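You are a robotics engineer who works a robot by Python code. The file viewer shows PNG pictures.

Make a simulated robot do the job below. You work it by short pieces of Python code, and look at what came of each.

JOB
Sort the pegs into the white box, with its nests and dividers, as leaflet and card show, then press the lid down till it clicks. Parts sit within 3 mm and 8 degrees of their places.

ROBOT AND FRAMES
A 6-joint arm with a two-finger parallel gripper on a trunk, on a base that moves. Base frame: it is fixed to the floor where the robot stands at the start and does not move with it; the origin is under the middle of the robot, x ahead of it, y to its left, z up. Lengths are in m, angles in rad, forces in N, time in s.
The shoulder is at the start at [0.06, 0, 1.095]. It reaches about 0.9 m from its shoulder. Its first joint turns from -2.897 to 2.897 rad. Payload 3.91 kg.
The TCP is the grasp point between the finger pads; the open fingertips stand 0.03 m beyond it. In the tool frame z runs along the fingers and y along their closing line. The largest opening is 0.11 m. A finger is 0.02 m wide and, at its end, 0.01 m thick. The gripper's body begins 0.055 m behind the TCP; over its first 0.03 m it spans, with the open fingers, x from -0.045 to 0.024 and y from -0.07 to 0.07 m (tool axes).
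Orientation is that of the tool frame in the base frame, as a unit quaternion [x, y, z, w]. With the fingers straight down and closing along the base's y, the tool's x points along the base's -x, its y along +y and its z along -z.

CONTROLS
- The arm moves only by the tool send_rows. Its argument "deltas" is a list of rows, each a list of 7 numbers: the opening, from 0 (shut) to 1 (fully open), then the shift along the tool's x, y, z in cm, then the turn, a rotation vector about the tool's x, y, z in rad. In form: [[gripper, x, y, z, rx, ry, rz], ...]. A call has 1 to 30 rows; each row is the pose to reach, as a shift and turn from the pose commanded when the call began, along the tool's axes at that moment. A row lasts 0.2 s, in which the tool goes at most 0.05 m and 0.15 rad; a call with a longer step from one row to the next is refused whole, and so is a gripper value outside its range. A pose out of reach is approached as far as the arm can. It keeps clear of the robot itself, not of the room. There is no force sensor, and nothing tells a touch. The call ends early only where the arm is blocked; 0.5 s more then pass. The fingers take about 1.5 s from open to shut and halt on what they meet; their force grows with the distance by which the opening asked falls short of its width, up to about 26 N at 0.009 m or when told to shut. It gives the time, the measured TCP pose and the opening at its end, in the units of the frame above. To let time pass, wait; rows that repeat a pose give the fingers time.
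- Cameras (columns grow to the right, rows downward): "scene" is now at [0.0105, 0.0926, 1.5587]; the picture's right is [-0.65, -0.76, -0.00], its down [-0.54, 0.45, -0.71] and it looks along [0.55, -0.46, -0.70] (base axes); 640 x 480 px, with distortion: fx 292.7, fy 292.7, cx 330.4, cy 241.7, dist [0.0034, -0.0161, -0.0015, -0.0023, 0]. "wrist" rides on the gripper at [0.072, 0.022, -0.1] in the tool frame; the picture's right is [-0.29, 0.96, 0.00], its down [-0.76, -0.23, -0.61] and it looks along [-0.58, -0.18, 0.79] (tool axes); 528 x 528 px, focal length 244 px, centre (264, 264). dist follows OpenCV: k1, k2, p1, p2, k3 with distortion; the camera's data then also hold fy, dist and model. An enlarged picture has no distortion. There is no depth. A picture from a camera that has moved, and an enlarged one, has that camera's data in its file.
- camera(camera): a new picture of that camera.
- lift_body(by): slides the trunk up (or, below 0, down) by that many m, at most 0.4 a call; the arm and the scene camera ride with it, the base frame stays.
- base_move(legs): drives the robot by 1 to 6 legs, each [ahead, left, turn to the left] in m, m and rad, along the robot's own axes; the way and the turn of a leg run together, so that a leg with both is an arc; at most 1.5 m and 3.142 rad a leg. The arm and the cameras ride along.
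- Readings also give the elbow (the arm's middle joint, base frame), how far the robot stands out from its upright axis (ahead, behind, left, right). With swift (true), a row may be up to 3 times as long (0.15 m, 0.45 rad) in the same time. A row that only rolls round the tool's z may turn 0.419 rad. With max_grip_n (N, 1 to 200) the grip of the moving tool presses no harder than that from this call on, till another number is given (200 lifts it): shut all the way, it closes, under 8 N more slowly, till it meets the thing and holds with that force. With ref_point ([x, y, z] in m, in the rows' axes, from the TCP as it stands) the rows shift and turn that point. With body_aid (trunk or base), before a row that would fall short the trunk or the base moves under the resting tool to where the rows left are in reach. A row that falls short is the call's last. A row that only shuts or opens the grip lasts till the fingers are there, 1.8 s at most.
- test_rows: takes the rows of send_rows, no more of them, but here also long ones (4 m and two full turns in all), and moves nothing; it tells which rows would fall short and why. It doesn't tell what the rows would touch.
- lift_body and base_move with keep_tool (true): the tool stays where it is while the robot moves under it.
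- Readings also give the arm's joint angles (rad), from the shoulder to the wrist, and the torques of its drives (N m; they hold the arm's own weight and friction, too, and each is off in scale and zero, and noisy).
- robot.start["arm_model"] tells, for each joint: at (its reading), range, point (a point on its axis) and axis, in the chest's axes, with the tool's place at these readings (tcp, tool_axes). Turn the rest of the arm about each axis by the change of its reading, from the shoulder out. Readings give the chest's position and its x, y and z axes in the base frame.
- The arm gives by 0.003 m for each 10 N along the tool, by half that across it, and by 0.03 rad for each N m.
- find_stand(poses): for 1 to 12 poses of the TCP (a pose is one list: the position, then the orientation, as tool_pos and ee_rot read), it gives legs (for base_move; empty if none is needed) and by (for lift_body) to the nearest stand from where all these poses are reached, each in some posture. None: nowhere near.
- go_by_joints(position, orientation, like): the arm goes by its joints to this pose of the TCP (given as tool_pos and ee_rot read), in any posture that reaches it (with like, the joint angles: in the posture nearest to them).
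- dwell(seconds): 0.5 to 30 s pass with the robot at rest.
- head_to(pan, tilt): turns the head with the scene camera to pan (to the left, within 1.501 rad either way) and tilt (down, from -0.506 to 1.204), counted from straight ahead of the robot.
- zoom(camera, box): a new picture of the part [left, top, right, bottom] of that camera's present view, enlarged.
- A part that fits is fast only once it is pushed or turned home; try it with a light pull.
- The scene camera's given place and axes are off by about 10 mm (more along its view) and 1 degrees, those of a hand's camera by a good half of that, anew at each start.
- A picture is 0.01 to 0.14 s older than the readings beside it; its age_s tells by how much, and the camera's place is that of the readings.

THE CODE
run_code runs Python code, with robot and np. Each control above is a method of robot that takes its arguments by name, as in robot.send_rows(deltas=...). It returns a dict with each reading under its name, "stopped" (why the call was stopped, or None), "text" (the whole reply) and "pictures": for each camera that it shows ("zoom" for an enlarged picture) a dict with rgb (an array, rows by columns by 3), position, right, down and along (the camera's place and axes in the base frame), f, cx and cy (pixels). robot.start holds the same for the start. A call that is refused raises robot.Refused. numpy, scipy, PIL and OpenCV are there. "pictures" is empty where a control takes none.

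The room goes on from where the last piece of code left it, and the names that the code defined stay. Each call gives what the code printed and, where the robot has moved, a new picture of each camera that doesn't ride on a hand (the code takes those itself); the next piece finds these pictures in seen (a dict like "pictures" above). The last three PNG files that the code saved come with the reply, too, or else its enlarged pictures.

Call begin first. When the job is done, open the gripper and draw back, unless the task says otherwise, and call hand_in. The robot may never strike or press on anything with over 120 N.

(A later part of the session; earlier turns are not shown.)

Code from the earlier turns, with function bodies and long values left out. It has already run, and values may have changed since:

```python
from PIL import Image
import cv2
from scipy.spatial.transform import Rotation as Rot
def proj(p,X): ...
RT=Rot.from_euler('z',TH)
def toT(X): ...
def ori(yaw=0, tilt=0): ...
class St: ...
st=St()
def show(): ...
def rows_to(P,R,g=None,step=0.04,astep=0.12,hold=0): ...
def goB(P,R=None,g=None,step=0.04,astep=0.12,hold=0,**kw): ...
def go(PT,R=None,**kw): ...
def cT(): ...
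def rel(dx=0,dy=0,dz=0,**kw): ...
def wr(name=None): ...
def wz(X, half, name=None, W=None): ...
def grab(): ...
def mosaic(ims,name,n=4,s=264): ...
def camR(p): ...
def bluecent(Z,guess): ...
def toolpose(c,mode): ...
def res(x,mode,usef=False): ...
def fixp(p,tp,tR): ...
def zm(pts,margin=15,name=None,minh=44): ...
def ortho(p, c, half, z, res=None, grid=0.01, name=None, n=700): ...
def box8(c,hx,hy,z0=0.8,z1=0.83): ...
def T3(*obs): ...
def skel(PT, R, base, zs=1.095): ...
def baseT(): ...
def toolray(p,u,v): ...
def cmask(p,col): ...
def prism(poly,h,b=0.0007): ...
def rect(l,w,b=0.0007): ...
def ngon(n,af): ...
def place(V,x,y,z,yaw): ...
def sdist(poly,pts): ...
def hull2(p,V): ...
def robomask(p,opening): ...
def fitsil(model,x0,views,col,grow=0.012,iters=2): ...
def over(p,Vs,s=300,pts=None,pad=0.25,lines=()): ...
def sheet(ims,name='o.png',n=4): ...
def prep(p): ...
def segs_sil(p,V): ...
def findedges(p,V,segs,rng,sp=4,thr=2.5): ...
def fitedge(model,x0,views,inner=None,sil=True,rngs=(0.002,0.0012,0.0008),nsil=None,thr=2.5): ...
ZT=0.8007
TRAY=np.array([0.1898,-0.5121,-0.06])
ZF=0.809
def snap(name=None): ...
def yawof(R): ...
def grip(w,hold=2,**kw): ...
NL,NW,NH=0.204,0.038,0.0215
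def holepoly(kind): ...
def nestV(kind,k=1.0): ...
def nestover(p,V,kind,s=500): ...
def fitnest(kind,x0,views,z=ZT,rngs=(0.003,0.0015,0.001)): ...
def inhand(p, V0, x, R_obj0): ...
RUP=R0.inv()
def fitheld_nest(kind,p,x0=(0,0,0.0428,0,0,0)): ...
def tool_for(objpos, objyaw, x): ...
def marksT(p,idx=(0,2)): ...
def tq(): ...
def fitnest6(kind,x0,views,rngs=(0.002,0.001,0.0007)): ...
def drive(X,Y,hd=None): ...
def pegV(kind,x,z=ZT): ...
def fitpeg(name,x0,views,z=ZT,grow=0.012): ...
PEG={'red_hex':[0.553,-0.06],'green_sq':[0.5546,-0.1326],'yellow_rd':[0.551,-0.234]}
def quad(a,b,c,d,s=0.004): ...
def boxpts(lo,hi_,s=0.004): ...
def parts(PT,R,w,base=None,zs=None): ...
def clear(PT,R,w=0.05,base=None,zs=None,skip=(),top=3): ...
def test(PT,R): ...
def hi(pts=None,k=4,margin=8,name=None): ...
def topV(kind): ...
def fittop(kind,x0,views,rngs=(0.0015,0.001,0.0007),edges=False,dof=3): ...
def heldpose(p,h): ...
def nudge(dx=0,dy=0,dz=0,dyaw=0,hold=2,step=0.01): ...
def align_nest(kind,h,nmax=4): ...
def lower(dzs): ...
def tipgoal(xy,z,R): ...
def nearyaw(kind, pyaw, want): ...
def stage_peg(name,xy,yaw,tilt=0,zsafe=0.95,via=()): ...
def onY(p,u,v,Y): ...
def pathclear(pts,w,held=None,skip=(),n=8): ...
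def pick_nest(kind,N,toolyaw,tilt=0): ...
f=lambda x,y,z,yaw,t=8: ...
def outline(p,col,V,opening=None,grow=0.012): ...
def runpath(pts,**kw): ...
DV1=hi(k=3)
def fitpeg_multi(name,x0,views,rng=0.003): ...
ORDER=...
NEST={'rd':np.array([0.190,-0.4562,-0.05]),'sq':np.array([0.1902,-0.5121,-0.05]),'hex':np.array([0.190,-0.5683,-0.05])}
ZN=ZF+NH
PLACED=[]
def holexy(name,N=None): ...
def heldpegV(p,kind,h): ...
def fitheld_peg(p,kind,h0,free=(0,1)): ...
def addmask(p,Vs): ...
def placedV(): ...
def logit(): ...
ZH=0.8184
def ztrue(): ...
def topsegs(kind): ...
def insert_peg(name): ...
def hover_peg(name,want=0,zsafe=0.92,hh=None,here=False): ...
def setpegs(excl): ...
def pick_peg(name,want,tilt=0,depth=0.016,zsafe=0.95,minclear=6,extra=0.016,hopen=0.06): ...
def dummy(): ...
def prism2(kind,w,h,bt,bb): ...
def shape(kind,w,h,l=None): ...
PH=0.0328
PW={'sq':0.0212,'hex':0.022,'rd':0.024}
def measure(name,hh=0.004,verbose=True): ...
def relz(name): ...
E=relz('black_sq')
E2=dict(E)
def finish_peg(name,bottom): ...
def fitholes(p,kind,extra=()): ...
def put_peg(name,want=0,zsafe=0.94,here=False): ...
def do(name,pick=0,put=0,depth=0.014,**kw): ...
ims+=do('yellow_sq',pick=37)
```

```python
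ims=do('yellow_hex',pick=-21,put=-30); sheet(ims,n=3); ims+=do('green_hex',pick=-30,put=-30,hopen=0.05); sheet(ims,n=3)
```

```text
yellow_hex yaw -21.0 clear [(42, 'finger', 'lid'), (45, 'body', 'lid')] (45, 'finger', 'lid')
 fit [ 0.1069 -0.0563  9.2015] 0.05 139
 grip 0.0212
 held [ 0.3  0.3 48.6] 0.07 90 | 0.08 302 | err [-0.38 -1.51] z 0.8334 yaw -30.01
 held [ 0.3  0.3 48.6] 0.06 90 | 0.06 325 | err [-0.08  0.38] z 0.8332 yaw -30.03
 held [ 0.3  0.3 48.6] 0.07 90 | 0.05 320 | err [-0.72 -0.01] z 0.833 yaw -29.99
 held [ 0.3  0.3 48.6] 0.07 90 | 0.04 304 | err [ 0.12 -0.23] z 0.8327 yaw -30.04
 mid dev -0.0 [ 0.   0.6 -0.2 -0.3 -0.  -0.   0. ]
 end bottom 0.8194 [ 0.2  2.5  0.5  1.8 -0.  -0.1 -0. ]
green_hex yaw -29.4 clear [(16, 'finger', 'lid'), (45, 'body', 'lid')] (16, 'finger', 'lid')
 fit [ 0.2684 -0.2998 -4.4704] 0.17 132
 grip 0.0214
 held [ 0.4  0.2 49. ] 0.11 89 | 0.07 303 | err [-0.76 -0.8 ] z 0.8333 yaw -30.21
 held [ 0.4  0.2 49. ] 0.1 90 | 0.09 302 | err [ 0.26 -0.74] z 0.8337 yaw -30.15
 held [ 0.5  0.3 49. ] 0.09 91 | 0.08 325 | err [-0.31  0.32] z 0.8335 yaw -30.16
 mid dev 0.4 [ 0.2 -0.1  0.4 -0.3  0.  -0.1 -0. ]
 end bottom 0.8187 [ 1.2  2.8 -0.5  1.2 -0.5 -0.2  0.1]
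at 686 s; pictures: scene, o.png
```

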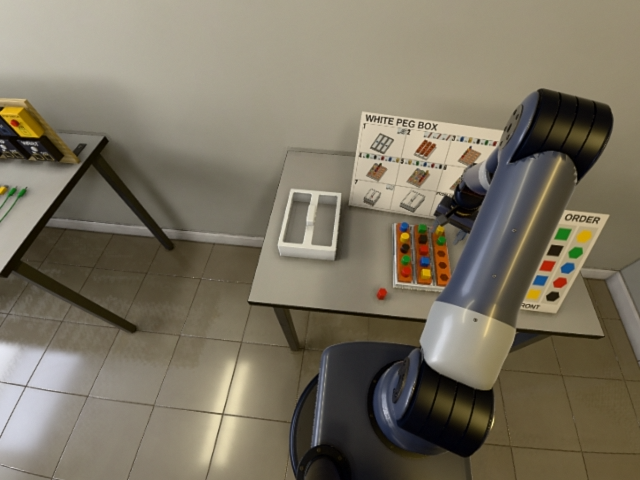

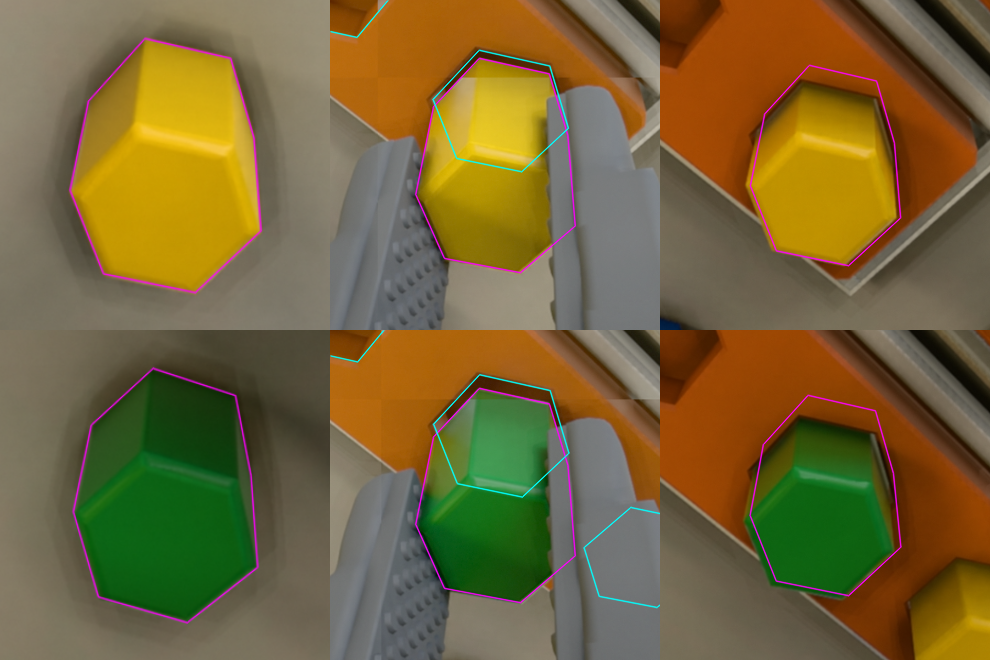

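```python
x=PEG['blue_hex']; setpegs('blue_hex'); print([clear([x[0],x[1],z],ori(-38),0.05) for z in(0.85,0.885,0.94)])
ims=do('blue_hex',pick=-38,put=-30,hopen=0.05,minclear=12); sheet(ims,n=3); ims+=do('red_hex',pick=-30,put=-30); sheet(ims,n=3)
x=PEG['black_hex']; setpegs('black_hex'); print(x)
for y in (-24.5,-84.5,35.5,95.5):
    for t in (0,-10,-15,-20,10,20):
        R=ori(y,t); P=tipgoal(x,0.8185,R); print(y,t,min(clear(P+[0,0,dz],R,0.045,top=1)[0] for dz in(0,0.02,0.04,0.06,0.09,0.12)))
```

```text
[[(31, 'finger', 'leaflet'), (33, 'body', 'leaflet'), (38, 'finger', 'pegs')], [(41, 'finger', 'pegs'), (49, 'finger', 'leaflet'), (51, 'body', 'leaflet')], [(41, 'body', 'card'), (63, 'wrist', 'card'), (72, 'finger', 'pegs')]]
blue_hex yaw -38.0 clear [(33, 'body', 'leaflet'), (33, 'finger', 'leaflet')] (41, 'finger', 'pegs')
 fit [ 0.2806 -0.6501 -5.7526] 0.03 140
 grip 0.0211
 held [-0.1  0.2 48.6] 0.09 89 | 0.04 304 | err [-0.38 -0.61] z 0.833 yaw -30.03
 held [-0.1  0.2 48.6] 0.1 87 | 0.07 303 | err [ 0.49 -0.49] z 0.833 yaw -30.03
 held [-0.1  0.3 48.6] 0.09 89 | 0.04 308 | err [-0.2   0.17] z 0.833 yaw -30.0
 mid dev -0.5 [ 0.5 -0.7  0.1 -0.2 -0.   0.   0. ]
 end bottom 0.8189 [-0.2  2.9 -0.   0.7 -0.1 -0.1 -0. ]
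red_hex yaw -28.5 clear [(61, 'body', 'pegs'), (65, 'finger', 'pegs')] (66, 'finger', 'pegs')
 fit [ 0.0463 -0.39   -0.5964] 0.08 139
 grip 0.0212
 held [ 0.1  0.3 48.8] 0.12 90 | 0.06 135 | err [-0.16 -0.02] z 0.8329 yaw -30.12
 mid dev -0.5 [-0.1 -0.7 -0.2 -0.7  0.  -0.3  0. ]
 end bottom 0.8183 [-0.1  2.2  0.   0.6  0.1 -0.4 -0. ]
[ 0.145  -0.6741 65.537 ]
-24.5 0 (1, 'body', 'card')
-24.5 -10 (1, 'body', 'card')
-24.5 -15 (1, 'body', 'card')
-24.5 -20 (1, 'body', 'card')
-24.5 10 (-17, 'fore', 'card')
-24.5 20 (-28, 'fore', 'card')
-84.5 0 (1, 'body', 'card')
-84.5 -10 (11, 'body', 'card')
-84.5 -15 (19, 'body', 'card')
-84.5 -20 (27, 'body', 'card')
-84.5 10 (-26, 'wrist', 'card')
-84.5 20 (-41, 'wrist', 'card')
35.5 0 (1, 'body', 'card')
35.5 -10 (-9, 'wrist', 'card')
35.5 -15 (-10, 'wrist', 'card')
35.5 -20 (-9, 'wrist', 'card')
35.5 10 (0, 'body', 'card')
35.5 20 (2, 'body', 'card')
95.5 0 (-17, 'cam', 'card')
95.5 -10 (-26, 'wrist', 'card')
95.5 -15 (-40, 'wrist', 'card')
95.5 -20 (-41, 'wrist', 'card')
95.5 10 (-8, 'cam', 'card')
95.5 20 (3, 'cam', 'card')
at 726 s; pictures: scene, o.png
```

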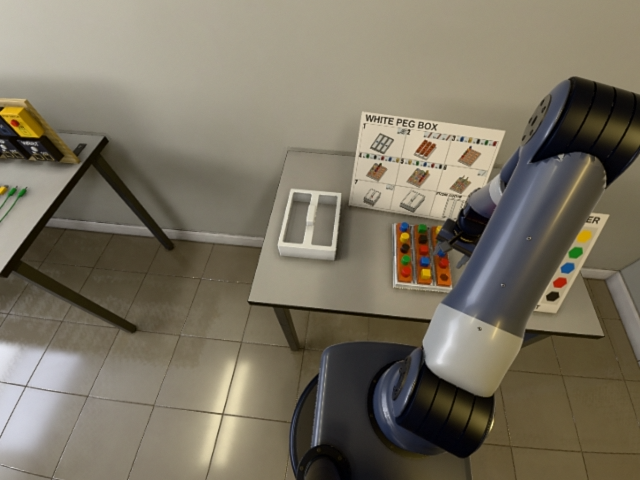

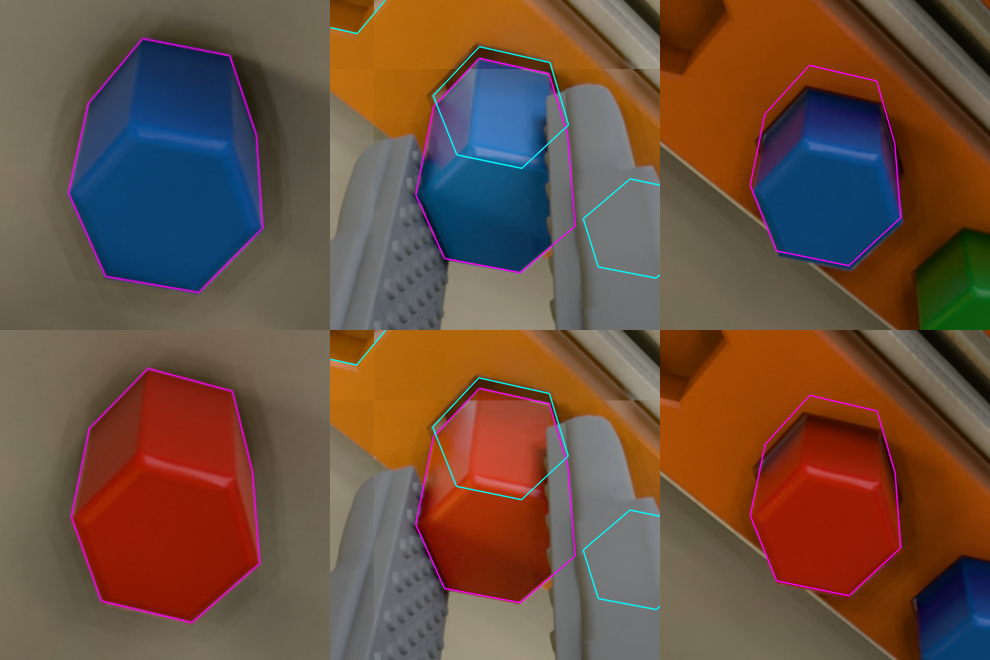

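```python
go([cT()[0],cT()[1],0.95]); go([0.145,-0.54,0.95],ori(-84.5,-20))
ims=[pick_peg('black_hex',-84.5,tilt=-20,depth=0.016,zsafe=0.93,hopen=0.045,minclear=15)]
rel(dz=0.04,dy=0.015,step=0.02); rel(dy=0.08)
ims.append(stage_peg('black_hex',[0.09,-0.36],-90,tilt=-20,zsafe=0.94)); sheet(ims)
```

```text
black_hex yaw -84.5 clear [(27, 'body', 'card'), (36, 'finger', 'card')] (30, 'body', 'card')
 fit [ 0.1441 -0.6738 64.1068] 0.1 153
 grip 0.0213
clear [(49, 'cam', 'lid'), (68, 'body', 'lid'), (74, 'finger', 'pegs')]
black_hex now at [ 0.0904 -0.3609 -1.4444] 0.11 157
at 746 s; pictures: scene, o.png
```

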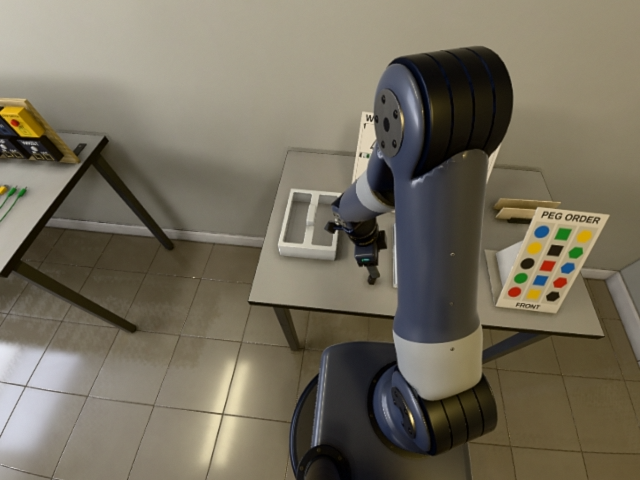

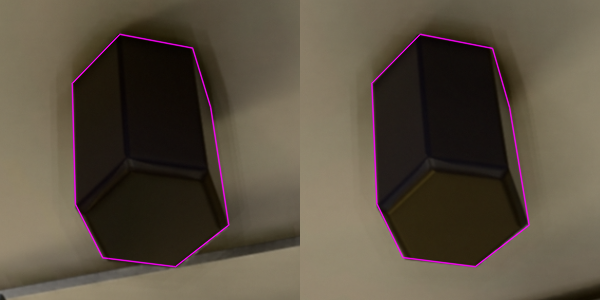

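```python
rel(dz=0.02); ims=do('black_hex',pick=-30,put=-30); sheet(ims,n=3)
VS=[]
for P,y in [([0.14,-0.5,0.99],0),([0.19,-0.47,0.99],-90),([0.19,-0.53,0.99],90)]:
    go([cT()[0],cT()[1],0.99]); go(P,ori(y),g=1,hold=2); snap(); VS.append(hi(box8(TRAY,0.115,0.09,0.8,0.86),k=3))
go([0.17,-0.5,1.0],ori(0))
def topring(kind):
    w=PW[kind]; return np.c_[np.array([(-w/2,-w/2),(w/2,-w/2),(w/2,w/2),(-w/2,w/2)] if kind=='sq' else ngon(6 if kind=='hex' else 24,w)),np.zeros({'sq':4,'hex':6,'rd':24}[kind])]
a=ortho(VS[0],TRAY,(0.115,0.09),ZH+PH,n=640,grid=0); b=ortho(VS[1],TRAY,(0.115,0.09),ZH+PH,n=640,grid=0); c=ortho(VS[2],TRAY,(0.115,0.09),ZH+PH,n=640,grid=0)
rs=0.23/640
for im in(a,b,c):
    for n in PLACED:
        Q=topring(n.split('_')[1])[:,:2]+holexy(n); cv2.polylines(im,[np.round(np.c_[(TRAY[1]+0.09-Q[:,1])/rs,(TRAY[0]+0.115-Q[:,0])/rs]*16-8).astype(np.int32)],True,(255,0,255),1,cv2.LINE_AA,4)
sheet([a,b,c],'h1.png')
```

```text
black_hex yaw -31.4 clear [(54, 'body', 'pegs'), (54, 'finger', 'pegs')] (52, 'finger', 'pegs')
 fit [ 0.0898 -0.3613  0.4542] 0.1 138
 grip 0.021
 held [-0.3  0.5 48.7] 0.2 90 | 0.02 52 | err [-0.6   0.28] z 0.8462 yaw -29.97
 held [-0.4  0.5 48.7] 0.14 90 | 0.03 51 | err [-0.08  0.5 ] z 0.8467 yaw -29.96
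 held [-0.4  0.5 48.7] 0.14 90 | 0.02 51 | err [-0.14 -0.27] z 0.8474 yaw -29.95
 mid dev -0.2 [ 0.3 -0.3 -0.   0.5 -0.  -0.  -0. ]
 end bottom 0.8184 [-0.9  1.9 -0.  -0.   0.1 -0.3  0. ]
at 785 s; pictures: scene, o.png, h1.png
```

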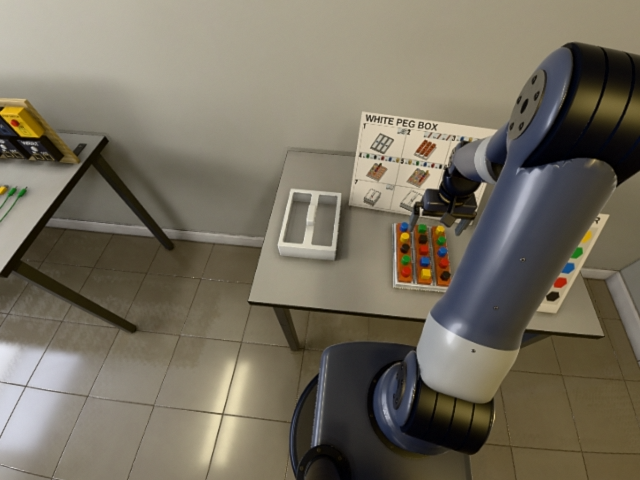

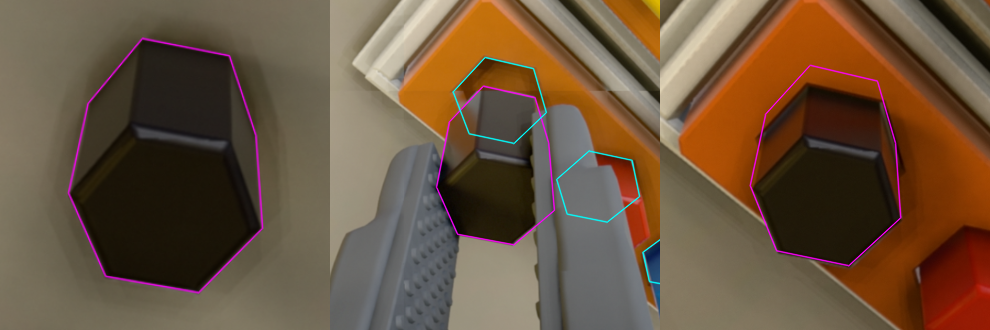

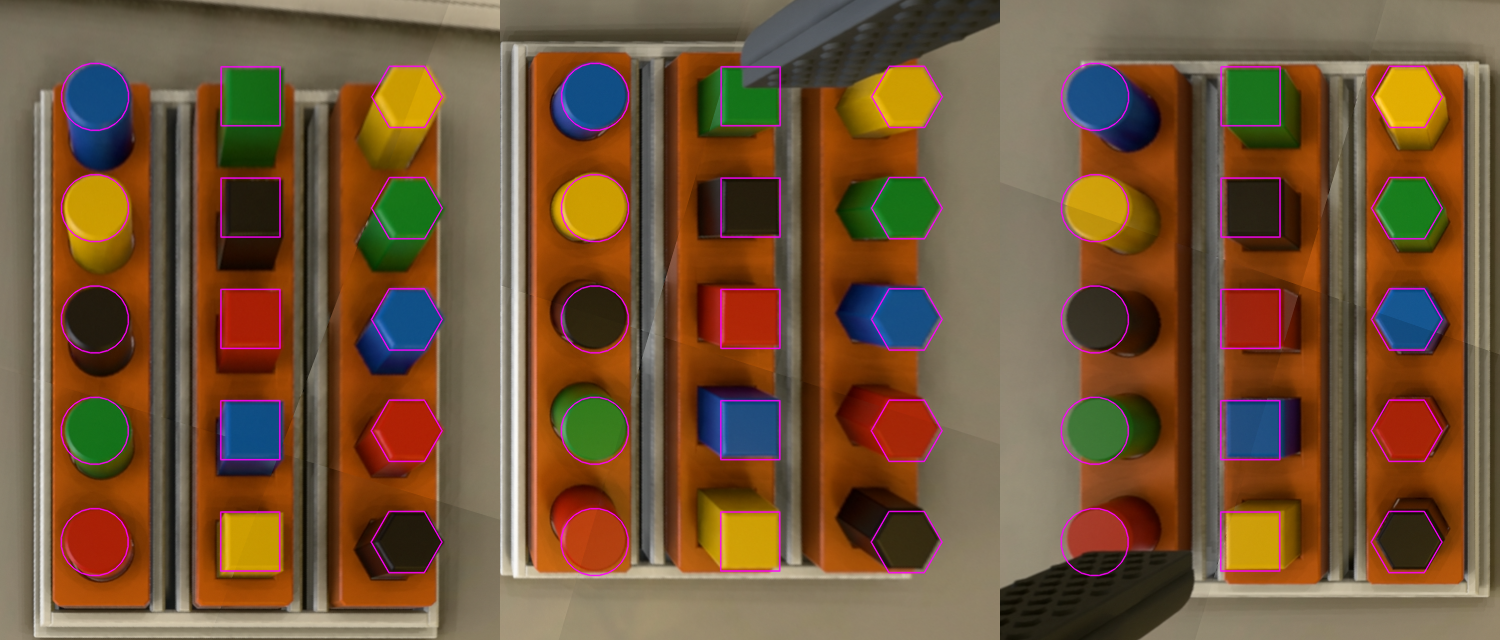

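```python
go([0.12,-0.45,1.2],ori(0)); drive(-0.265,-0.66,0); print(baseT())
setpegs(''); HD=boxpts((-0.122,-0.002,0.019),(0.082,0.002,0.072))
for X in (0.375,0.416):
    path=[([X,-0.861,0.875],ori(-88)),([X,-0.861,0.96],ori(-88)),([0.31,-0.8,0.96],ori(-88)),([0.29,-0.58,0.96],ori(-88)),([0.17,-0.52,0.96],ori(0))]
    print(pathclear(path,0.02,HD,skip=('div',)))
print(proj(st.W,st.W['tp']+st.W['tR'].apply([(0.082,0,0.019),(0.082,0,0.072),(0.072,0,0.019)])))
LOG=[]
go([0.3,-0.68,1.15],ori(-45)); logit(); go([0.38,-0.8,1.1],ori(-88)); logit(); go([0.395,-0.83,0.98],ori(-88),hold=2); logit(); snap(); DV2=hi(box8([0.396,-0.88],0.03,0.105,0.8,0.86),k=3)
def divV(L,T,Hh): return prism(rect(L,T,0.0002),Hh,0.0002)
for x0 in([0.3750,-0.8815,-88.2],[0.416,-0.8803,-88.2]):
    m=lambda x: place(np.array([(a*x[3]/2,b*x[4]/2,0) for a,b in((-1,-1),(1,-1),(1,1),(-1,1))]),x[0],x[1],x[5],x[2])
    print(fitedge(m,x0+[0.204,0.004,0.855],[DV1,DV2],inner=[(0,1),(1,2),(2,3),(3,0)],sil=False,rngs=(0.002,0.001)))
ortho(DV2,[0.396,-0.88],(0.04,0.115),0.855,n=1100,name='h1.png'); Image.fromarray(DV2['rgb'][::2,::2]).save('o.png')
```

```text
base [-0.2658 -0.6616] 0.4 None
(array([-0.2658, -0.6616,  0.0062]), np.float64(1.1385))
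[(62, 'cam', 'leaflet'), (39, 'body', 'card'), (29, 'body', 'card'), (37, 'held', 'pegs')]
[(53, 'cam', 'leaflet'), (39, 'body', 'card'), (29, 'body', 'card'), (37, 'held', 'pegs')]
[[180.5743  45.4083]
 [209.0114  55.545 ]
 [194.0815  80.6912]]
(array([  0.3746,  -0.8823, -88.1249,   0.2051,   0.0048,   0.8572]), 0.05, 192)
(array([  0.416 ,  -0.8803, -88.2   ,   0.2051,   0.0036,   0.855 ]), 0.52, 153)
at 794 s; pictures: scene, h1.png, o.png
```

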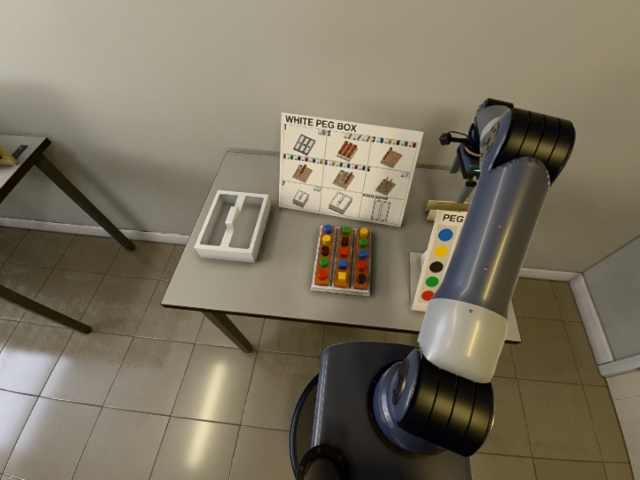

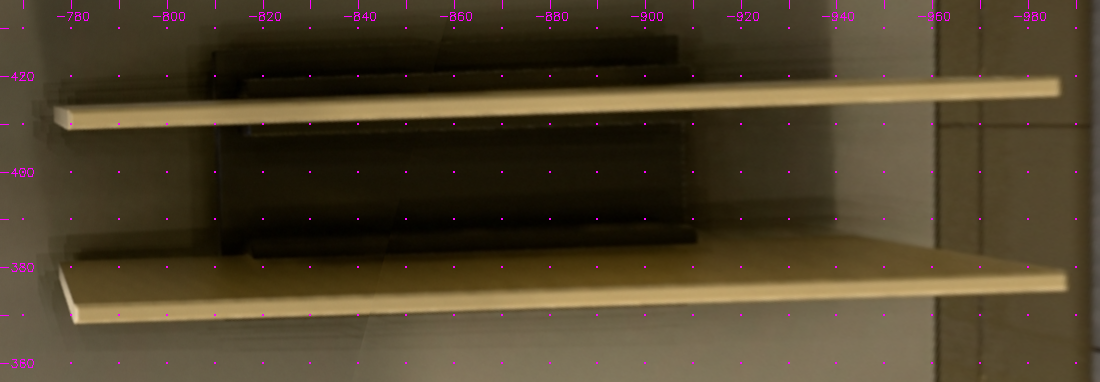

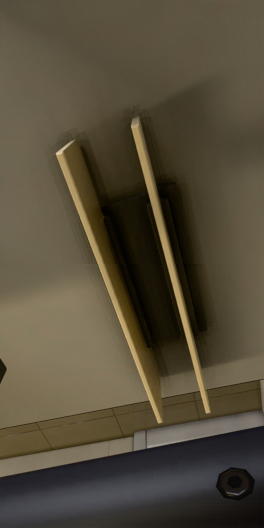

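```python
go([0.385,-0.85,0.94],ori(-88),hold=2); logit(); go([0.375,-0.86,0.92],ori(-88),g=0.3,hold=4); logit()
e=np.array([np.r_[a,b] for a,b in LOG]); print(RT.inv().apply(e[:,:3].mean(0))*1000,np.degrees(e[:,3:].mean(0)))
st.cp=st.cp+e[:,:3].mean(0); st.cR=Rot.from_rotvec(e[:,3:].mean(0))*st.cR
go([0.374,-0.862,0.915],ori(-88.15),hold=2); snap(); DV3=hi(box8([0.396,-0.88],0.03,0.105,0.8,0.86),k=3)
def boxV(L,T,Hh): return np.array([(a*L/2,b*T/2,z) for z in(0,Hh) for a,b in((-1,-1),(1,-1),(1,1),(-1,1))])
FACES=[((4,5,6,7),),((0,1,5,4),),((1,2,6,5),),((2,3,7,6),),((3,0,4,7),),((0,3,2,1),)]
def visedges(p,V):
    c=toT(p['position']); ctr=V[:8].mean(0); out=set()
    for (f,) in FACES:
        P=V[list(f)]; n=np.cross(P[1]-P[0],P[2]-P[1]); n/=np.linalg.norm(n); m=P.mean(0)
        if n@(m-ctr)<0: n=-n
        if n@(c-m)/np.linalg.norm(c-m)>0.03:
            for i in range(4): out.add(tuple(sorted((f[i],f[(i+1)%4]))))
    return list(out)
def wire(p,V,s=500,pad=0.05,ctr=None):
    return over(p,[V if ctr is None else ctr],s=s,pad=pad,lines=[V[list(e)] for e in visedges(p,V)])
m=lambda x: place(boxV(x[3],x[4],x[6]-x[5]),x[0],x[1],x[5],x[2])
DIV=[]
for x0 in([0.3746,-0.8823,-88.15],[0.4152,-0.881,-88.2]):
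    x,e,n=fitedge(m,x0+[0.204,0.004,0.8045,0.857],[DV1,DV2,DV3],inner=visedges,sil=False,rngs=(0.0015,0.001)); print(x,e,n); DIV.append(x)
sheet([wire(DV3,m(DIV[0]),650),wire(DV3,m(DIV[1]),650)])
```

```text
[-0.3251 -0.7958 -1.5688] [ 0.0447  0.0848 -0.0547]
[  0.3743  -0.8828 -88.2437   0.204    0.0039   0.8069   0.8583] 0.18 513
[  0.4144  -0.8818 -87.9548   0.204    0.0038   0.8085   0.8605] 0.21 454
at 798 s; pictures: scene, o.png
```

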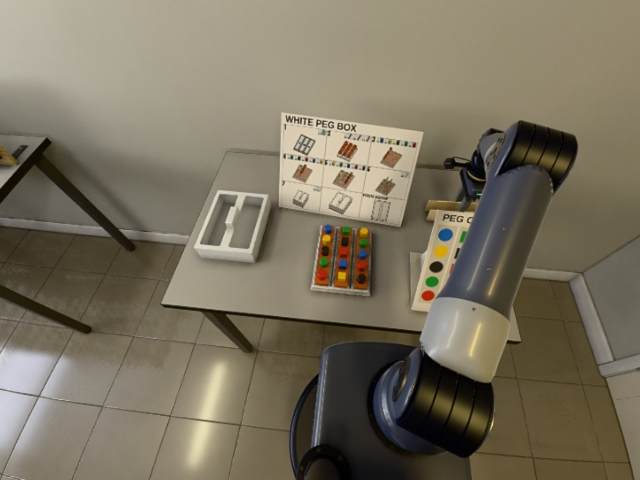

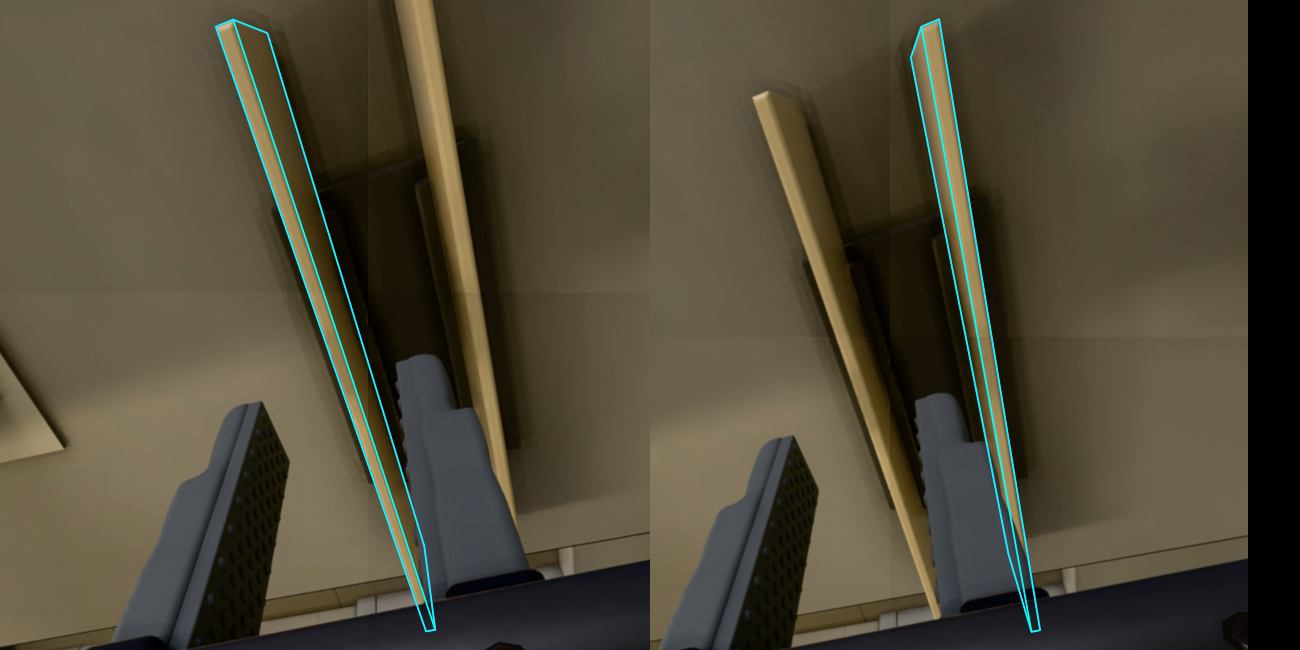

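```python
DL,DT,DH=0.204,0.004,0.052
def fitheld_div(p,h0,free=(0,1,2,3,4,5)):
    h0=np.array(h0,float); free=list(free)
    def mk(x): h=h0.copy(); h[free]=x; return h
    # in-hand: origin at bottom centre
    m=lambda x: inhand(p,boxV(DL,DT,DH),mk(x),RUP)
    x,e,n=fitedge(m,h0[free],[p],inner=visedges,sil=False,rngs=(0.0015,0.001,0.0007),thr=1.5); return mk(x),e,n,m(x)
def pick_div(D):
    a=np.radians(D[2]+180); xy=np.array(D[:2])+0.02*np.array([np.cos(a),np.sin(a)]); R=ori(D[2])
    go([*xy,0.90],R,g=0.018/0.11,step=0.02,hold=4); go([*xy,0.8765],R,step=0.008,hold=2); show()
    snap(); E=hi(k=3); h,e,n,V=fitheld_div(E,[-0.02,0,0.071,0,0,0],free=(0,1,2,5)); print('before',h,e,n); ims=[wire(E,V,450)]
    assert abs(h[1])<0.003
    if abs(h[1])>0.0006: go(cT()+(RT.inv()*R).apply([0,h[1],0]),hold=2)
    print('grip',grip(0,max_grip_n=200)); t0=tq()
    rel(dz=0.005,step=0.0025,hold=1); print(np.round(tq()-t0,1)); rel(dz=0.03,step=0.008,hold=1); print(np.round(tq()-t0,1),st.open)
    snap(); E=hi(k=3); h,e,n,V=fitheld_div(E,np.r_[h[0],0,h[2],0,0,0]); print('held',h,e,n); ims.append(wire(E,V,450)); sheet(ims); return h
hd=pick_div(DIV[0])
```

```text
T [ 0.3743 -0.863   0.8776] ypr [-88.53   0.17  -0.2 ] cmd-meas mm [-0.6  0.1 -1.1] open 0.0177 q [0.34  1.262 0.    0.834 0.002 1.051 1.208] stop None
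before [-0.0201  0.0005  0.0692  0.      0.     -0.1536] 0.14 142
grip 0.0031
[ 0.5 -0.4  0.2 -0.3 -0.   0.  -0. ]
[ 0.8  0.5  0.  -0.6 -0.   0.1 -0.1] 0.0031
held [-0.0172 -0.0026  0.0928 -2.7207 -1.5078 -0.4047] 0.04 139
at 804 s; pictures: scene, o.png
```

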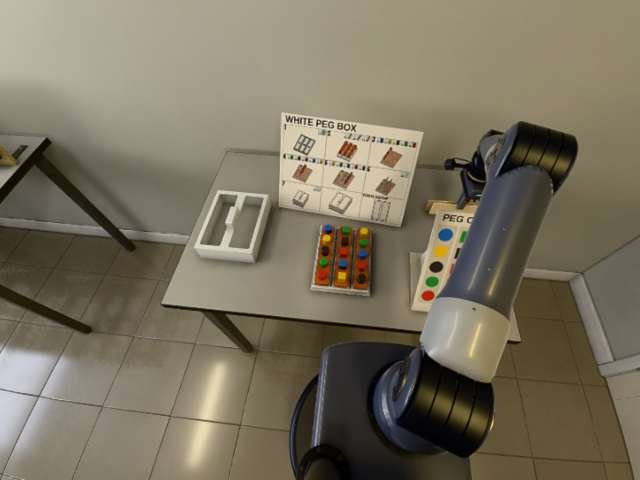

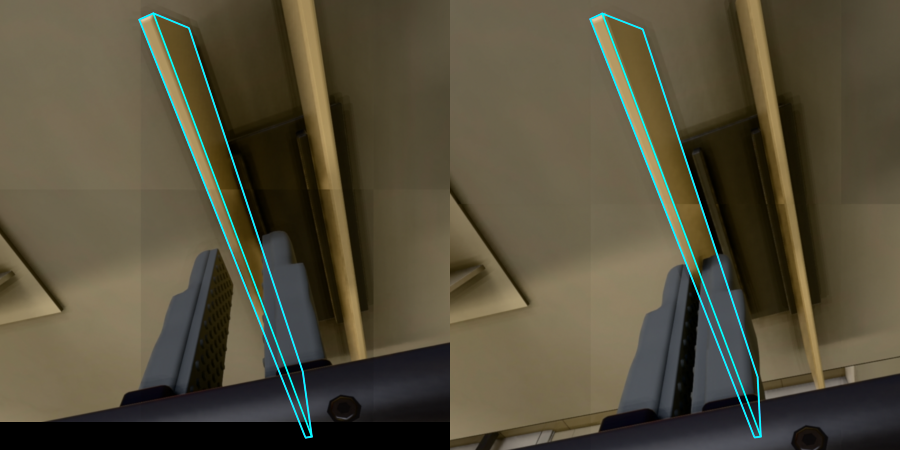

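```python
E=hi(k=3)
for fr in[(0,1),(0,1,3),(0,1,3,4),(0,1,3,5),(0,2,4)]:
    print(fr,fitheld_div(E,[-0.02,0.0002,0.0698,0,0,0],free=fr)[:3])
X=cT()[0]; runpath([([X,-0.861,0.965],ori(-88)),([0.32,-0.8,0.965],ori(-88)),([0.29,-0.58,0.965],ori(-88))],step=0.025); go([0.17,-0.54,0.965],ori(0),step=0.025,astep=0.1,hold=2)
snap(); E=hi(k=3); h,e,n,V=fitheld_div(E,[-0.02,0.0002,0.0698,0,0,0],free=(0,1,3,4)); print(h,e,n)
Image.fromarray(E['rgb'][::2,::2]).save('o.png')
robot.head_to(pan=0.1,tilt=1.1)
```

```text
(0, 1) (array([-0.02  ,  0.0005,  0.0698,  0.    ,  0.    ,  0.    ]), 0.12, 118)
(0, 1, 3) (array([-0.0199,  0.0005,  0.0698,  0.0305,  0.    ,  0.    ]), 0.12, 120)
(0, 1, 3, 4) (array([-0.0202,  0.0004,  0.0698, -0.0487, -0.4388,  0.    ]), 0.12, 118)
(0, 1, 3, 5) (array([-0.0199,  0.0007,  0.0698,  0.0752,  0.    , -0.1725]), 0.08, 120)
(0, 2, 4) (array([-0.0198,  0.0002,  0.071 ,  0.    , -0.1336,  0.    ]), 0.11, 118)
[-0.02    0.0005  0.0698  0.0107 -0.2224  0.    ] 0.02 119
at 814 s; pictures: scene, o.png
```

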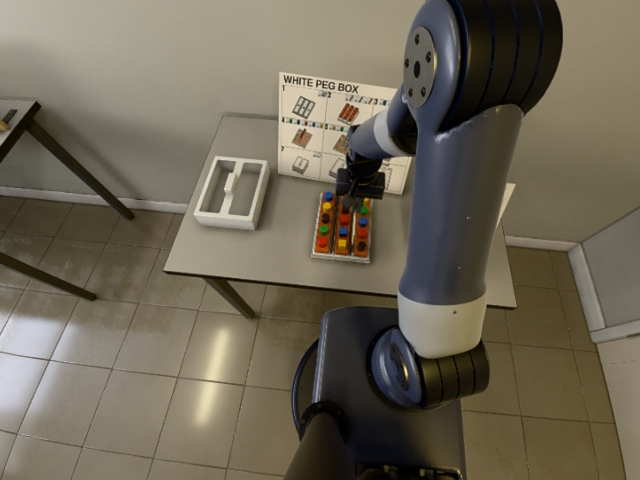

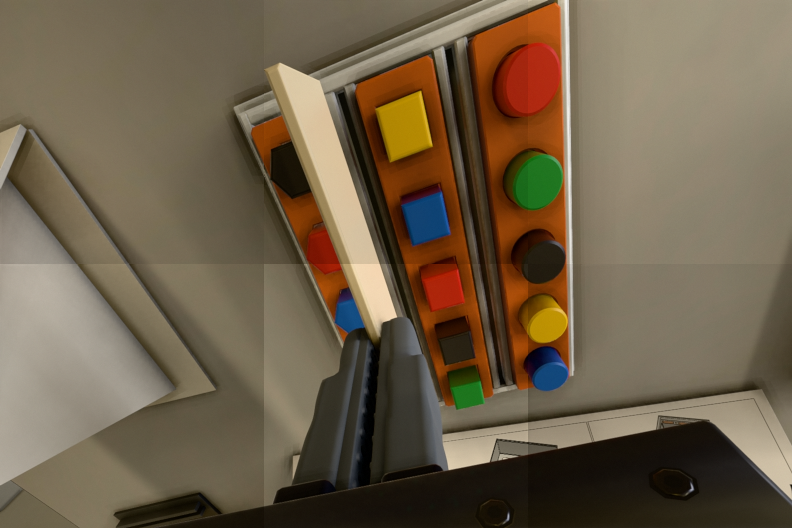

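```python
hd=np.array([-0.02,0.0004,0.0698,0,0,0])
def div_view(Y,name='o.png'):
    snap(); E=hi(box8([0.13,Y],0.055,0.045,0.81,0.88),k=4); h,e,n,V=fitheld_div(E,hd,free=(0,1)); c,ang=heldpose(E,h); print('held',h[:3],e,n,'bottom centre',c,ang)
    a=ortho(E,[0.125,Y+0.005],(0.048,0.022),0.8192,n=900,grid=0.005); b=ortho(E,[0.125,Y+0.005],(0.048,0.022),c[2],n=900,grid=0.005); sheet([a,b],name); return E,c,ang
P,R=tool_for([TRAY[0],-0.5402,0.856],TRAY[2],hd); go(P,R,step=0.02,hold=1)
P,R=tool_for([TRAY[0],-0.5402,0.8245],TRAY[2],hd); go(P,R,step=0.008,hold=2); show()
E,c,ang=div_view(-0.54)
```

```text
T [ 0.1709 -0.5407  0.8939] ypr [-0.28 -0.07 -0.15] cmd-meas mm [-1.1  0.2  0.4] open 0.0031 q [-0.305  0.836  0.     1.775 -0.003  0.532  0.319] stop None
held [-0.0199  0.0005  0.0698] 0.06 139 bottom centre [ 0.1904 -0.5403  0.8242] [-0.2663  0.0165 -0.1254]
at 816 s; pictures: scene, o.png
```

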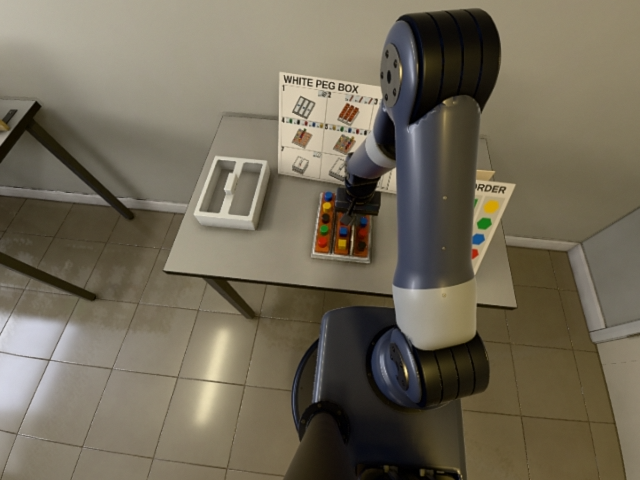

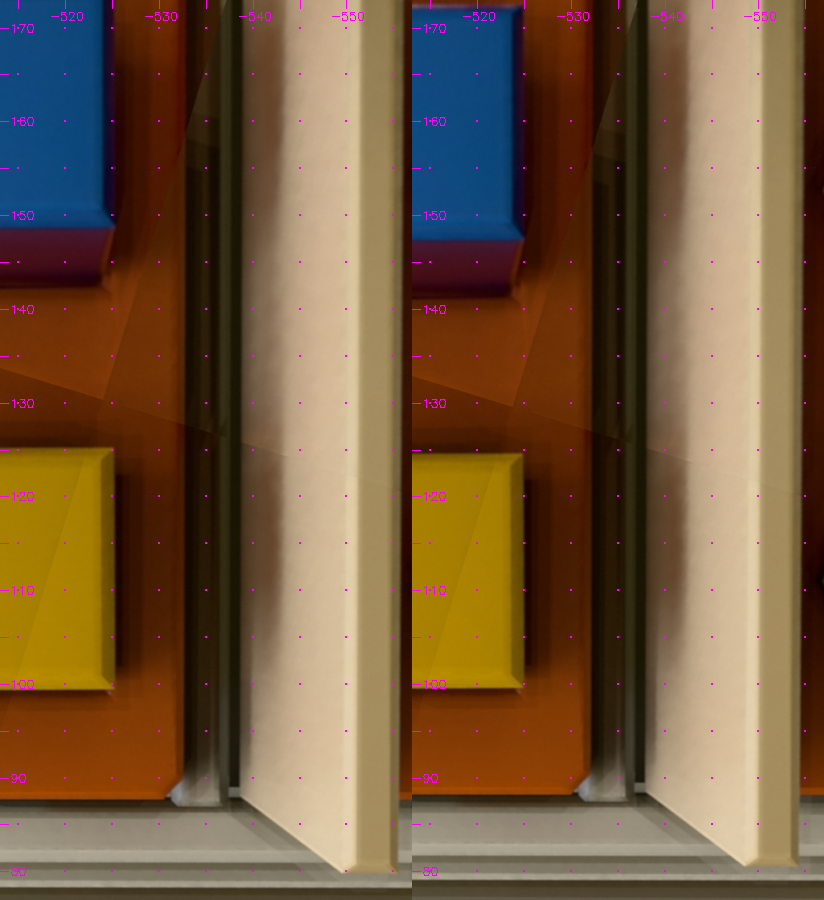

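```python
def lower2(dzs,lim=0.003):
    z0=cT()[2]; t0=tq(); d0=ztrue()-z0
    for dz in dzs:
        go([cT()[0],cT()[1],z0-dz],step=0.002,hold=1); dev=ztrue()-cT()[2]; print(dz,'z',round(ztrue(),4),'dev',round(dev*1000,1),np.round(tq()-t0,1))
        if dev>lim: print('contact'); return False
    return True
lower2([0.003,0.005,0.007,0.009,0.012,0.015,0.017,0.019])
E,c,ang=div_view(-0.54)
```

```text
0.003 z 0.8922 dev 0.9 [ 0.1  0.2 -0.   0.   0.  -0.  -0. ]
0.005 z 0.8905 dev 1.2 [ 0.2  0.2 -0.  -0.1  0.1  0.1  0. ]
0.007 z 0.8876 dev 0.3 [ 0.4 -0.4 -0.2 -0.4  0.  -0.  -0. ]
0.009 z 0.8863 dev 1.0 [ 0.2 -0.2 -0.2  0.3  0.  -0.   0.1]
0.012 z 0.883 dev 0.7 [-0.4 -0.2 -0.2  0.2 -0.1  0.   0.1]
0.015 z 0.8815 dev 2.2 [-0.2  1.2  0.   1.4 -0.2  0.1  0.1]
0.017 z 0.8814 dev 4.1 [ 0.1  3.4 -0.1  1.5 -0.1 -0.2  0.1]
contact
held [-0.0199  0.0005  0.0698] 0.05 127 bottom centre [ 0.1897 -0.54    0.8101] [-0.1931  0.2402 -0.1428]
at 821 s; pictures: scene, o.png
```

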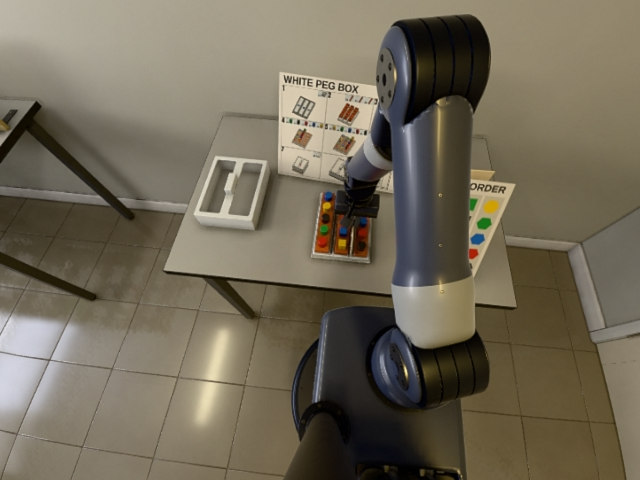

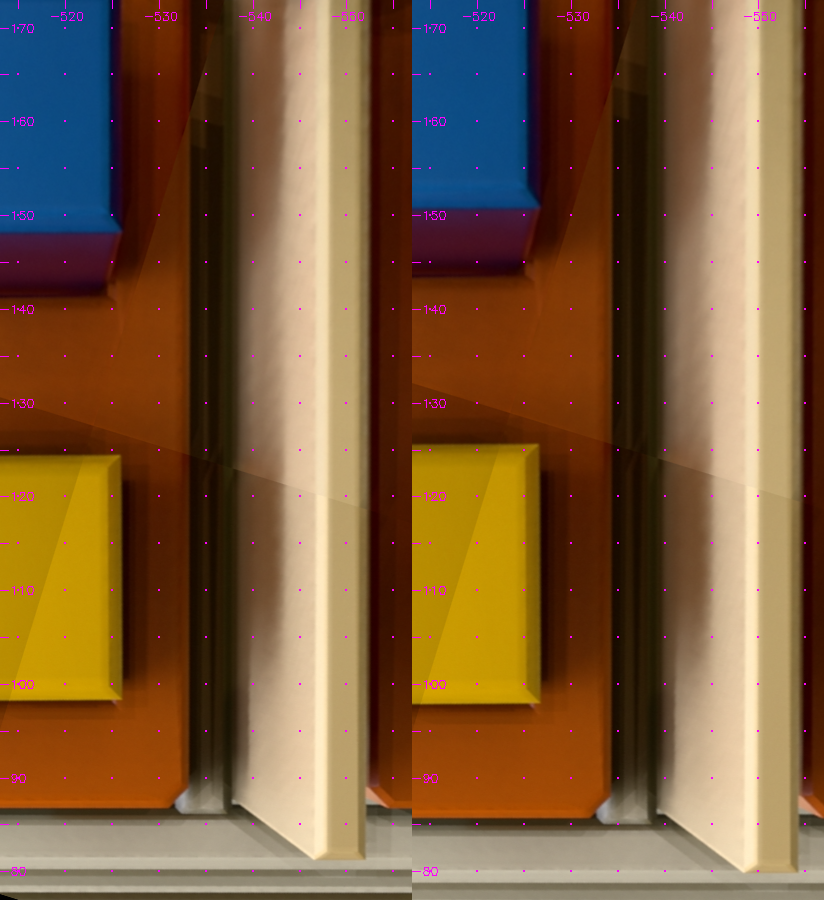

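```python
rel(dz=0.003,step=0.003); grip(0.0095); rel(dz=0.025,step=0.008,hold=1); go([0.17,-0.54,0.97],g=0.5); go([0.19,-0.47,0.99],ori(-88),g=1,hold=2)
snap(); E1=hi(box8(TRAY,0.115,0.09,0.8,0.87),k=3)
m2=lambda x: Rot.from_euler('ZY',[x[3],x[4]],degrees=True).apply(boxV(DL,DT,DH)-[0,0,DH])+[x[0],x[1],x[2]]
top=[(4,5),(5,6),(6,7),(7,4)]
go([0.15,-0.53,0.99],ori(0),hold=2); snap(); E2=hi(box8(TRAY,0.115,0.09,0.8,0.87),k=3)
x,e,n=fitedge(m2,[0.19,-0.540,0.863,0,0],[E1,E2],inner=top,sil=False,rngs=(0.002,0.001)); print('div top',x,e,n); ims=[wire(E1,m2(x),450),wire(E2,m2(x),450)]
sheet(ims,'h1.png')
go([0.29,-0.58,1.0],ori(-88),g=0.3); go([0.33,-0.8,1.0]); go([0.414,-0.86,0.96],hold=2); snap(); DV4=hi(box8([0.396,-0.88],0.03,0.105,0.8,0.86),k=3)
x,e,n=fitedge(m,[0.4148,-0.8818,-88.1,0.204,0.004,0.805,0.8585],[DV1,DV2,DV3,DV4],inner=visedges,sil=False,rngs=(0.0015,0.001)); print(x,e,n); DIV[1]=x
Z=zm(box8([0.39,-0.84],0.03,0.02,0.8,0.82),margin=5); Z['rgb']=(255*(Z['rgb']/255.)**0.6).astype(np.uint8); sheet([cv2.resize(Z['rgb'],(450,450)),wire(DV4,m(x),450)])
```

```text
div top [ 0.1897 -0.5403  0.8614 -0.3246  0.0834] 0.17 222
[  0.4145  -0.8817 -87.9464   0.2043   0.0038   0.8069   0.8595] 0.2 563
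at 837 s; pictures: scene, h1.png, o.png
```

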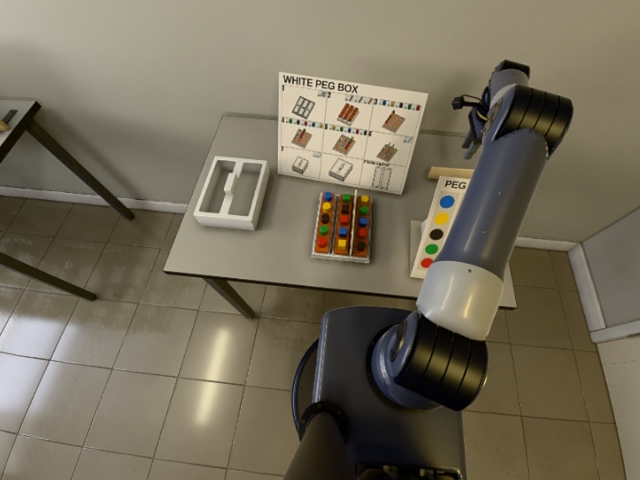

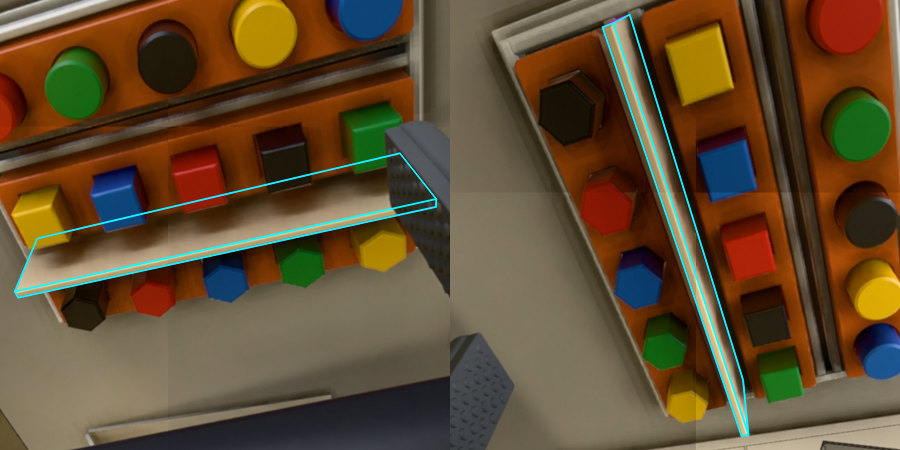

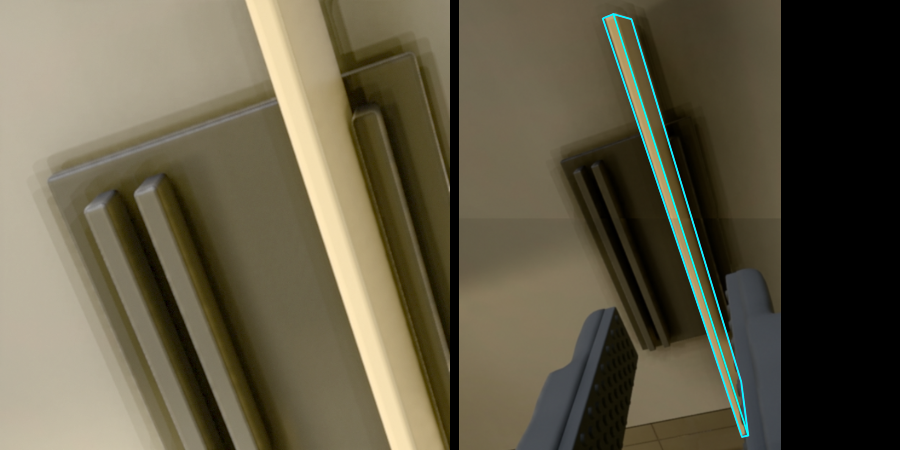

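```python
def pick_div(D):
    a=np.radians(D[2]+180); xy=np.array(D[:2])+0.02*np.array([np.cos(a),np.sin(a)]); R=ori(D[2])
    go([*xy,0.90],R,g=0.018/0.11,step=0.02,hold=4); go([*xy,0.8765],R,step=0.008,hold=2); show()
    snap(); E=hi(k=3); h,e,n,V=fitheld_div(E,[-0.02,0,0.0698,0,0,0],free=(0,1,5)); print('before',h,e,n); ims=[wire(E,V,450)]
    assert abs(h[1])<0.003
    if abs(h[1]-0.0004)>0.0006: go(cT()+(RT.inv()*R).apply([0,h[1]-0.0004,0]),hold=2)
    print('grip',grip(0,max_grip_n=200)); t0=tq()
    rel(dz=0.005,step=0.0025,hold=1); print(np.round(tq()-t0,1)); rel(dz=0.03,step=0.008,hold=1); print(np.round(tq()-t0,1),st.open)
    snap(); E=hi(k=3); h,e,n,V=fitheld_div(E,np.r_[h[0],0.0004,h[2],0,0,0],free=(0,1,3,4)); print('held',h,e,n); ims.append(wire(E,V,450)); sheet(ims,'h1.png'); return h
h=pick_div(DIV[1]); assert abs(h[4])<1 and abs(h[1])<0.0012
hd=np.array([h[0],0.0004,0.0698,0,0,0])
X=cT()[0]; runpath([([X,-0.861,0.965],ori(-88)),([0.32,-0.8,0.965],ori(-88)),([0.29,-0.58,0.965],ori(-88))],step=0.025); go([0.17,-0.484,0.965],ori(0),step=0.025,astep=0.1,hold=1)
P,R=tool_for([TRAY[0],-0.4843,0.856],TRAY[2],hd); go(P,R,step=0.02,hold=1)
P,R=tool_for([TRAY[0],-0.4843,0.8245],TRAY[2],hd); go(P,R,step=0.008,hold=2); show()
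E,c,ang=div_view(-0.484)
```

```text
T [ 0.4152 -0.8614  0.8773] ypr [-87.91   0.17  -0.19] cmd-meas mm [-1.5 -0.3 -0.8] open 0.0185 q [0.319 1.375 0.    0.588 0.002 1.18  1.222] stop None
before [-0.02    0.0001  0.0698  0.      0.      0.4428] 0.08 131
grip 0.0029
[ 0.3  0.4 -0.2 -0.  -0.   0.1  0. ]
[ 0.4  0.2 -0.2 -0.2  0.   0.1 -0. ] 0.0031
held [-0.0198  0.0005  0.0698 -0.258  -0.2871  0.    ] 0.04 122
T [ 0.1709 -0.4835  0.8945] ypr [-0.07  0.12 -0.32] cmd-meas mm [-0.8 -1.1 -0.2] open 0.0031 q [-0.435  0.862  0.     1.702 -0.003  0.583  0.447] stop None
held [-0.0197  0.0004  0.0698] 0.03 127 bottom centre [ 0.1901 -0.4841  0.8249] [-0.0343  0.1778 -0.2709]
at 854 s; pictures: scene, h1.png, o.png
```

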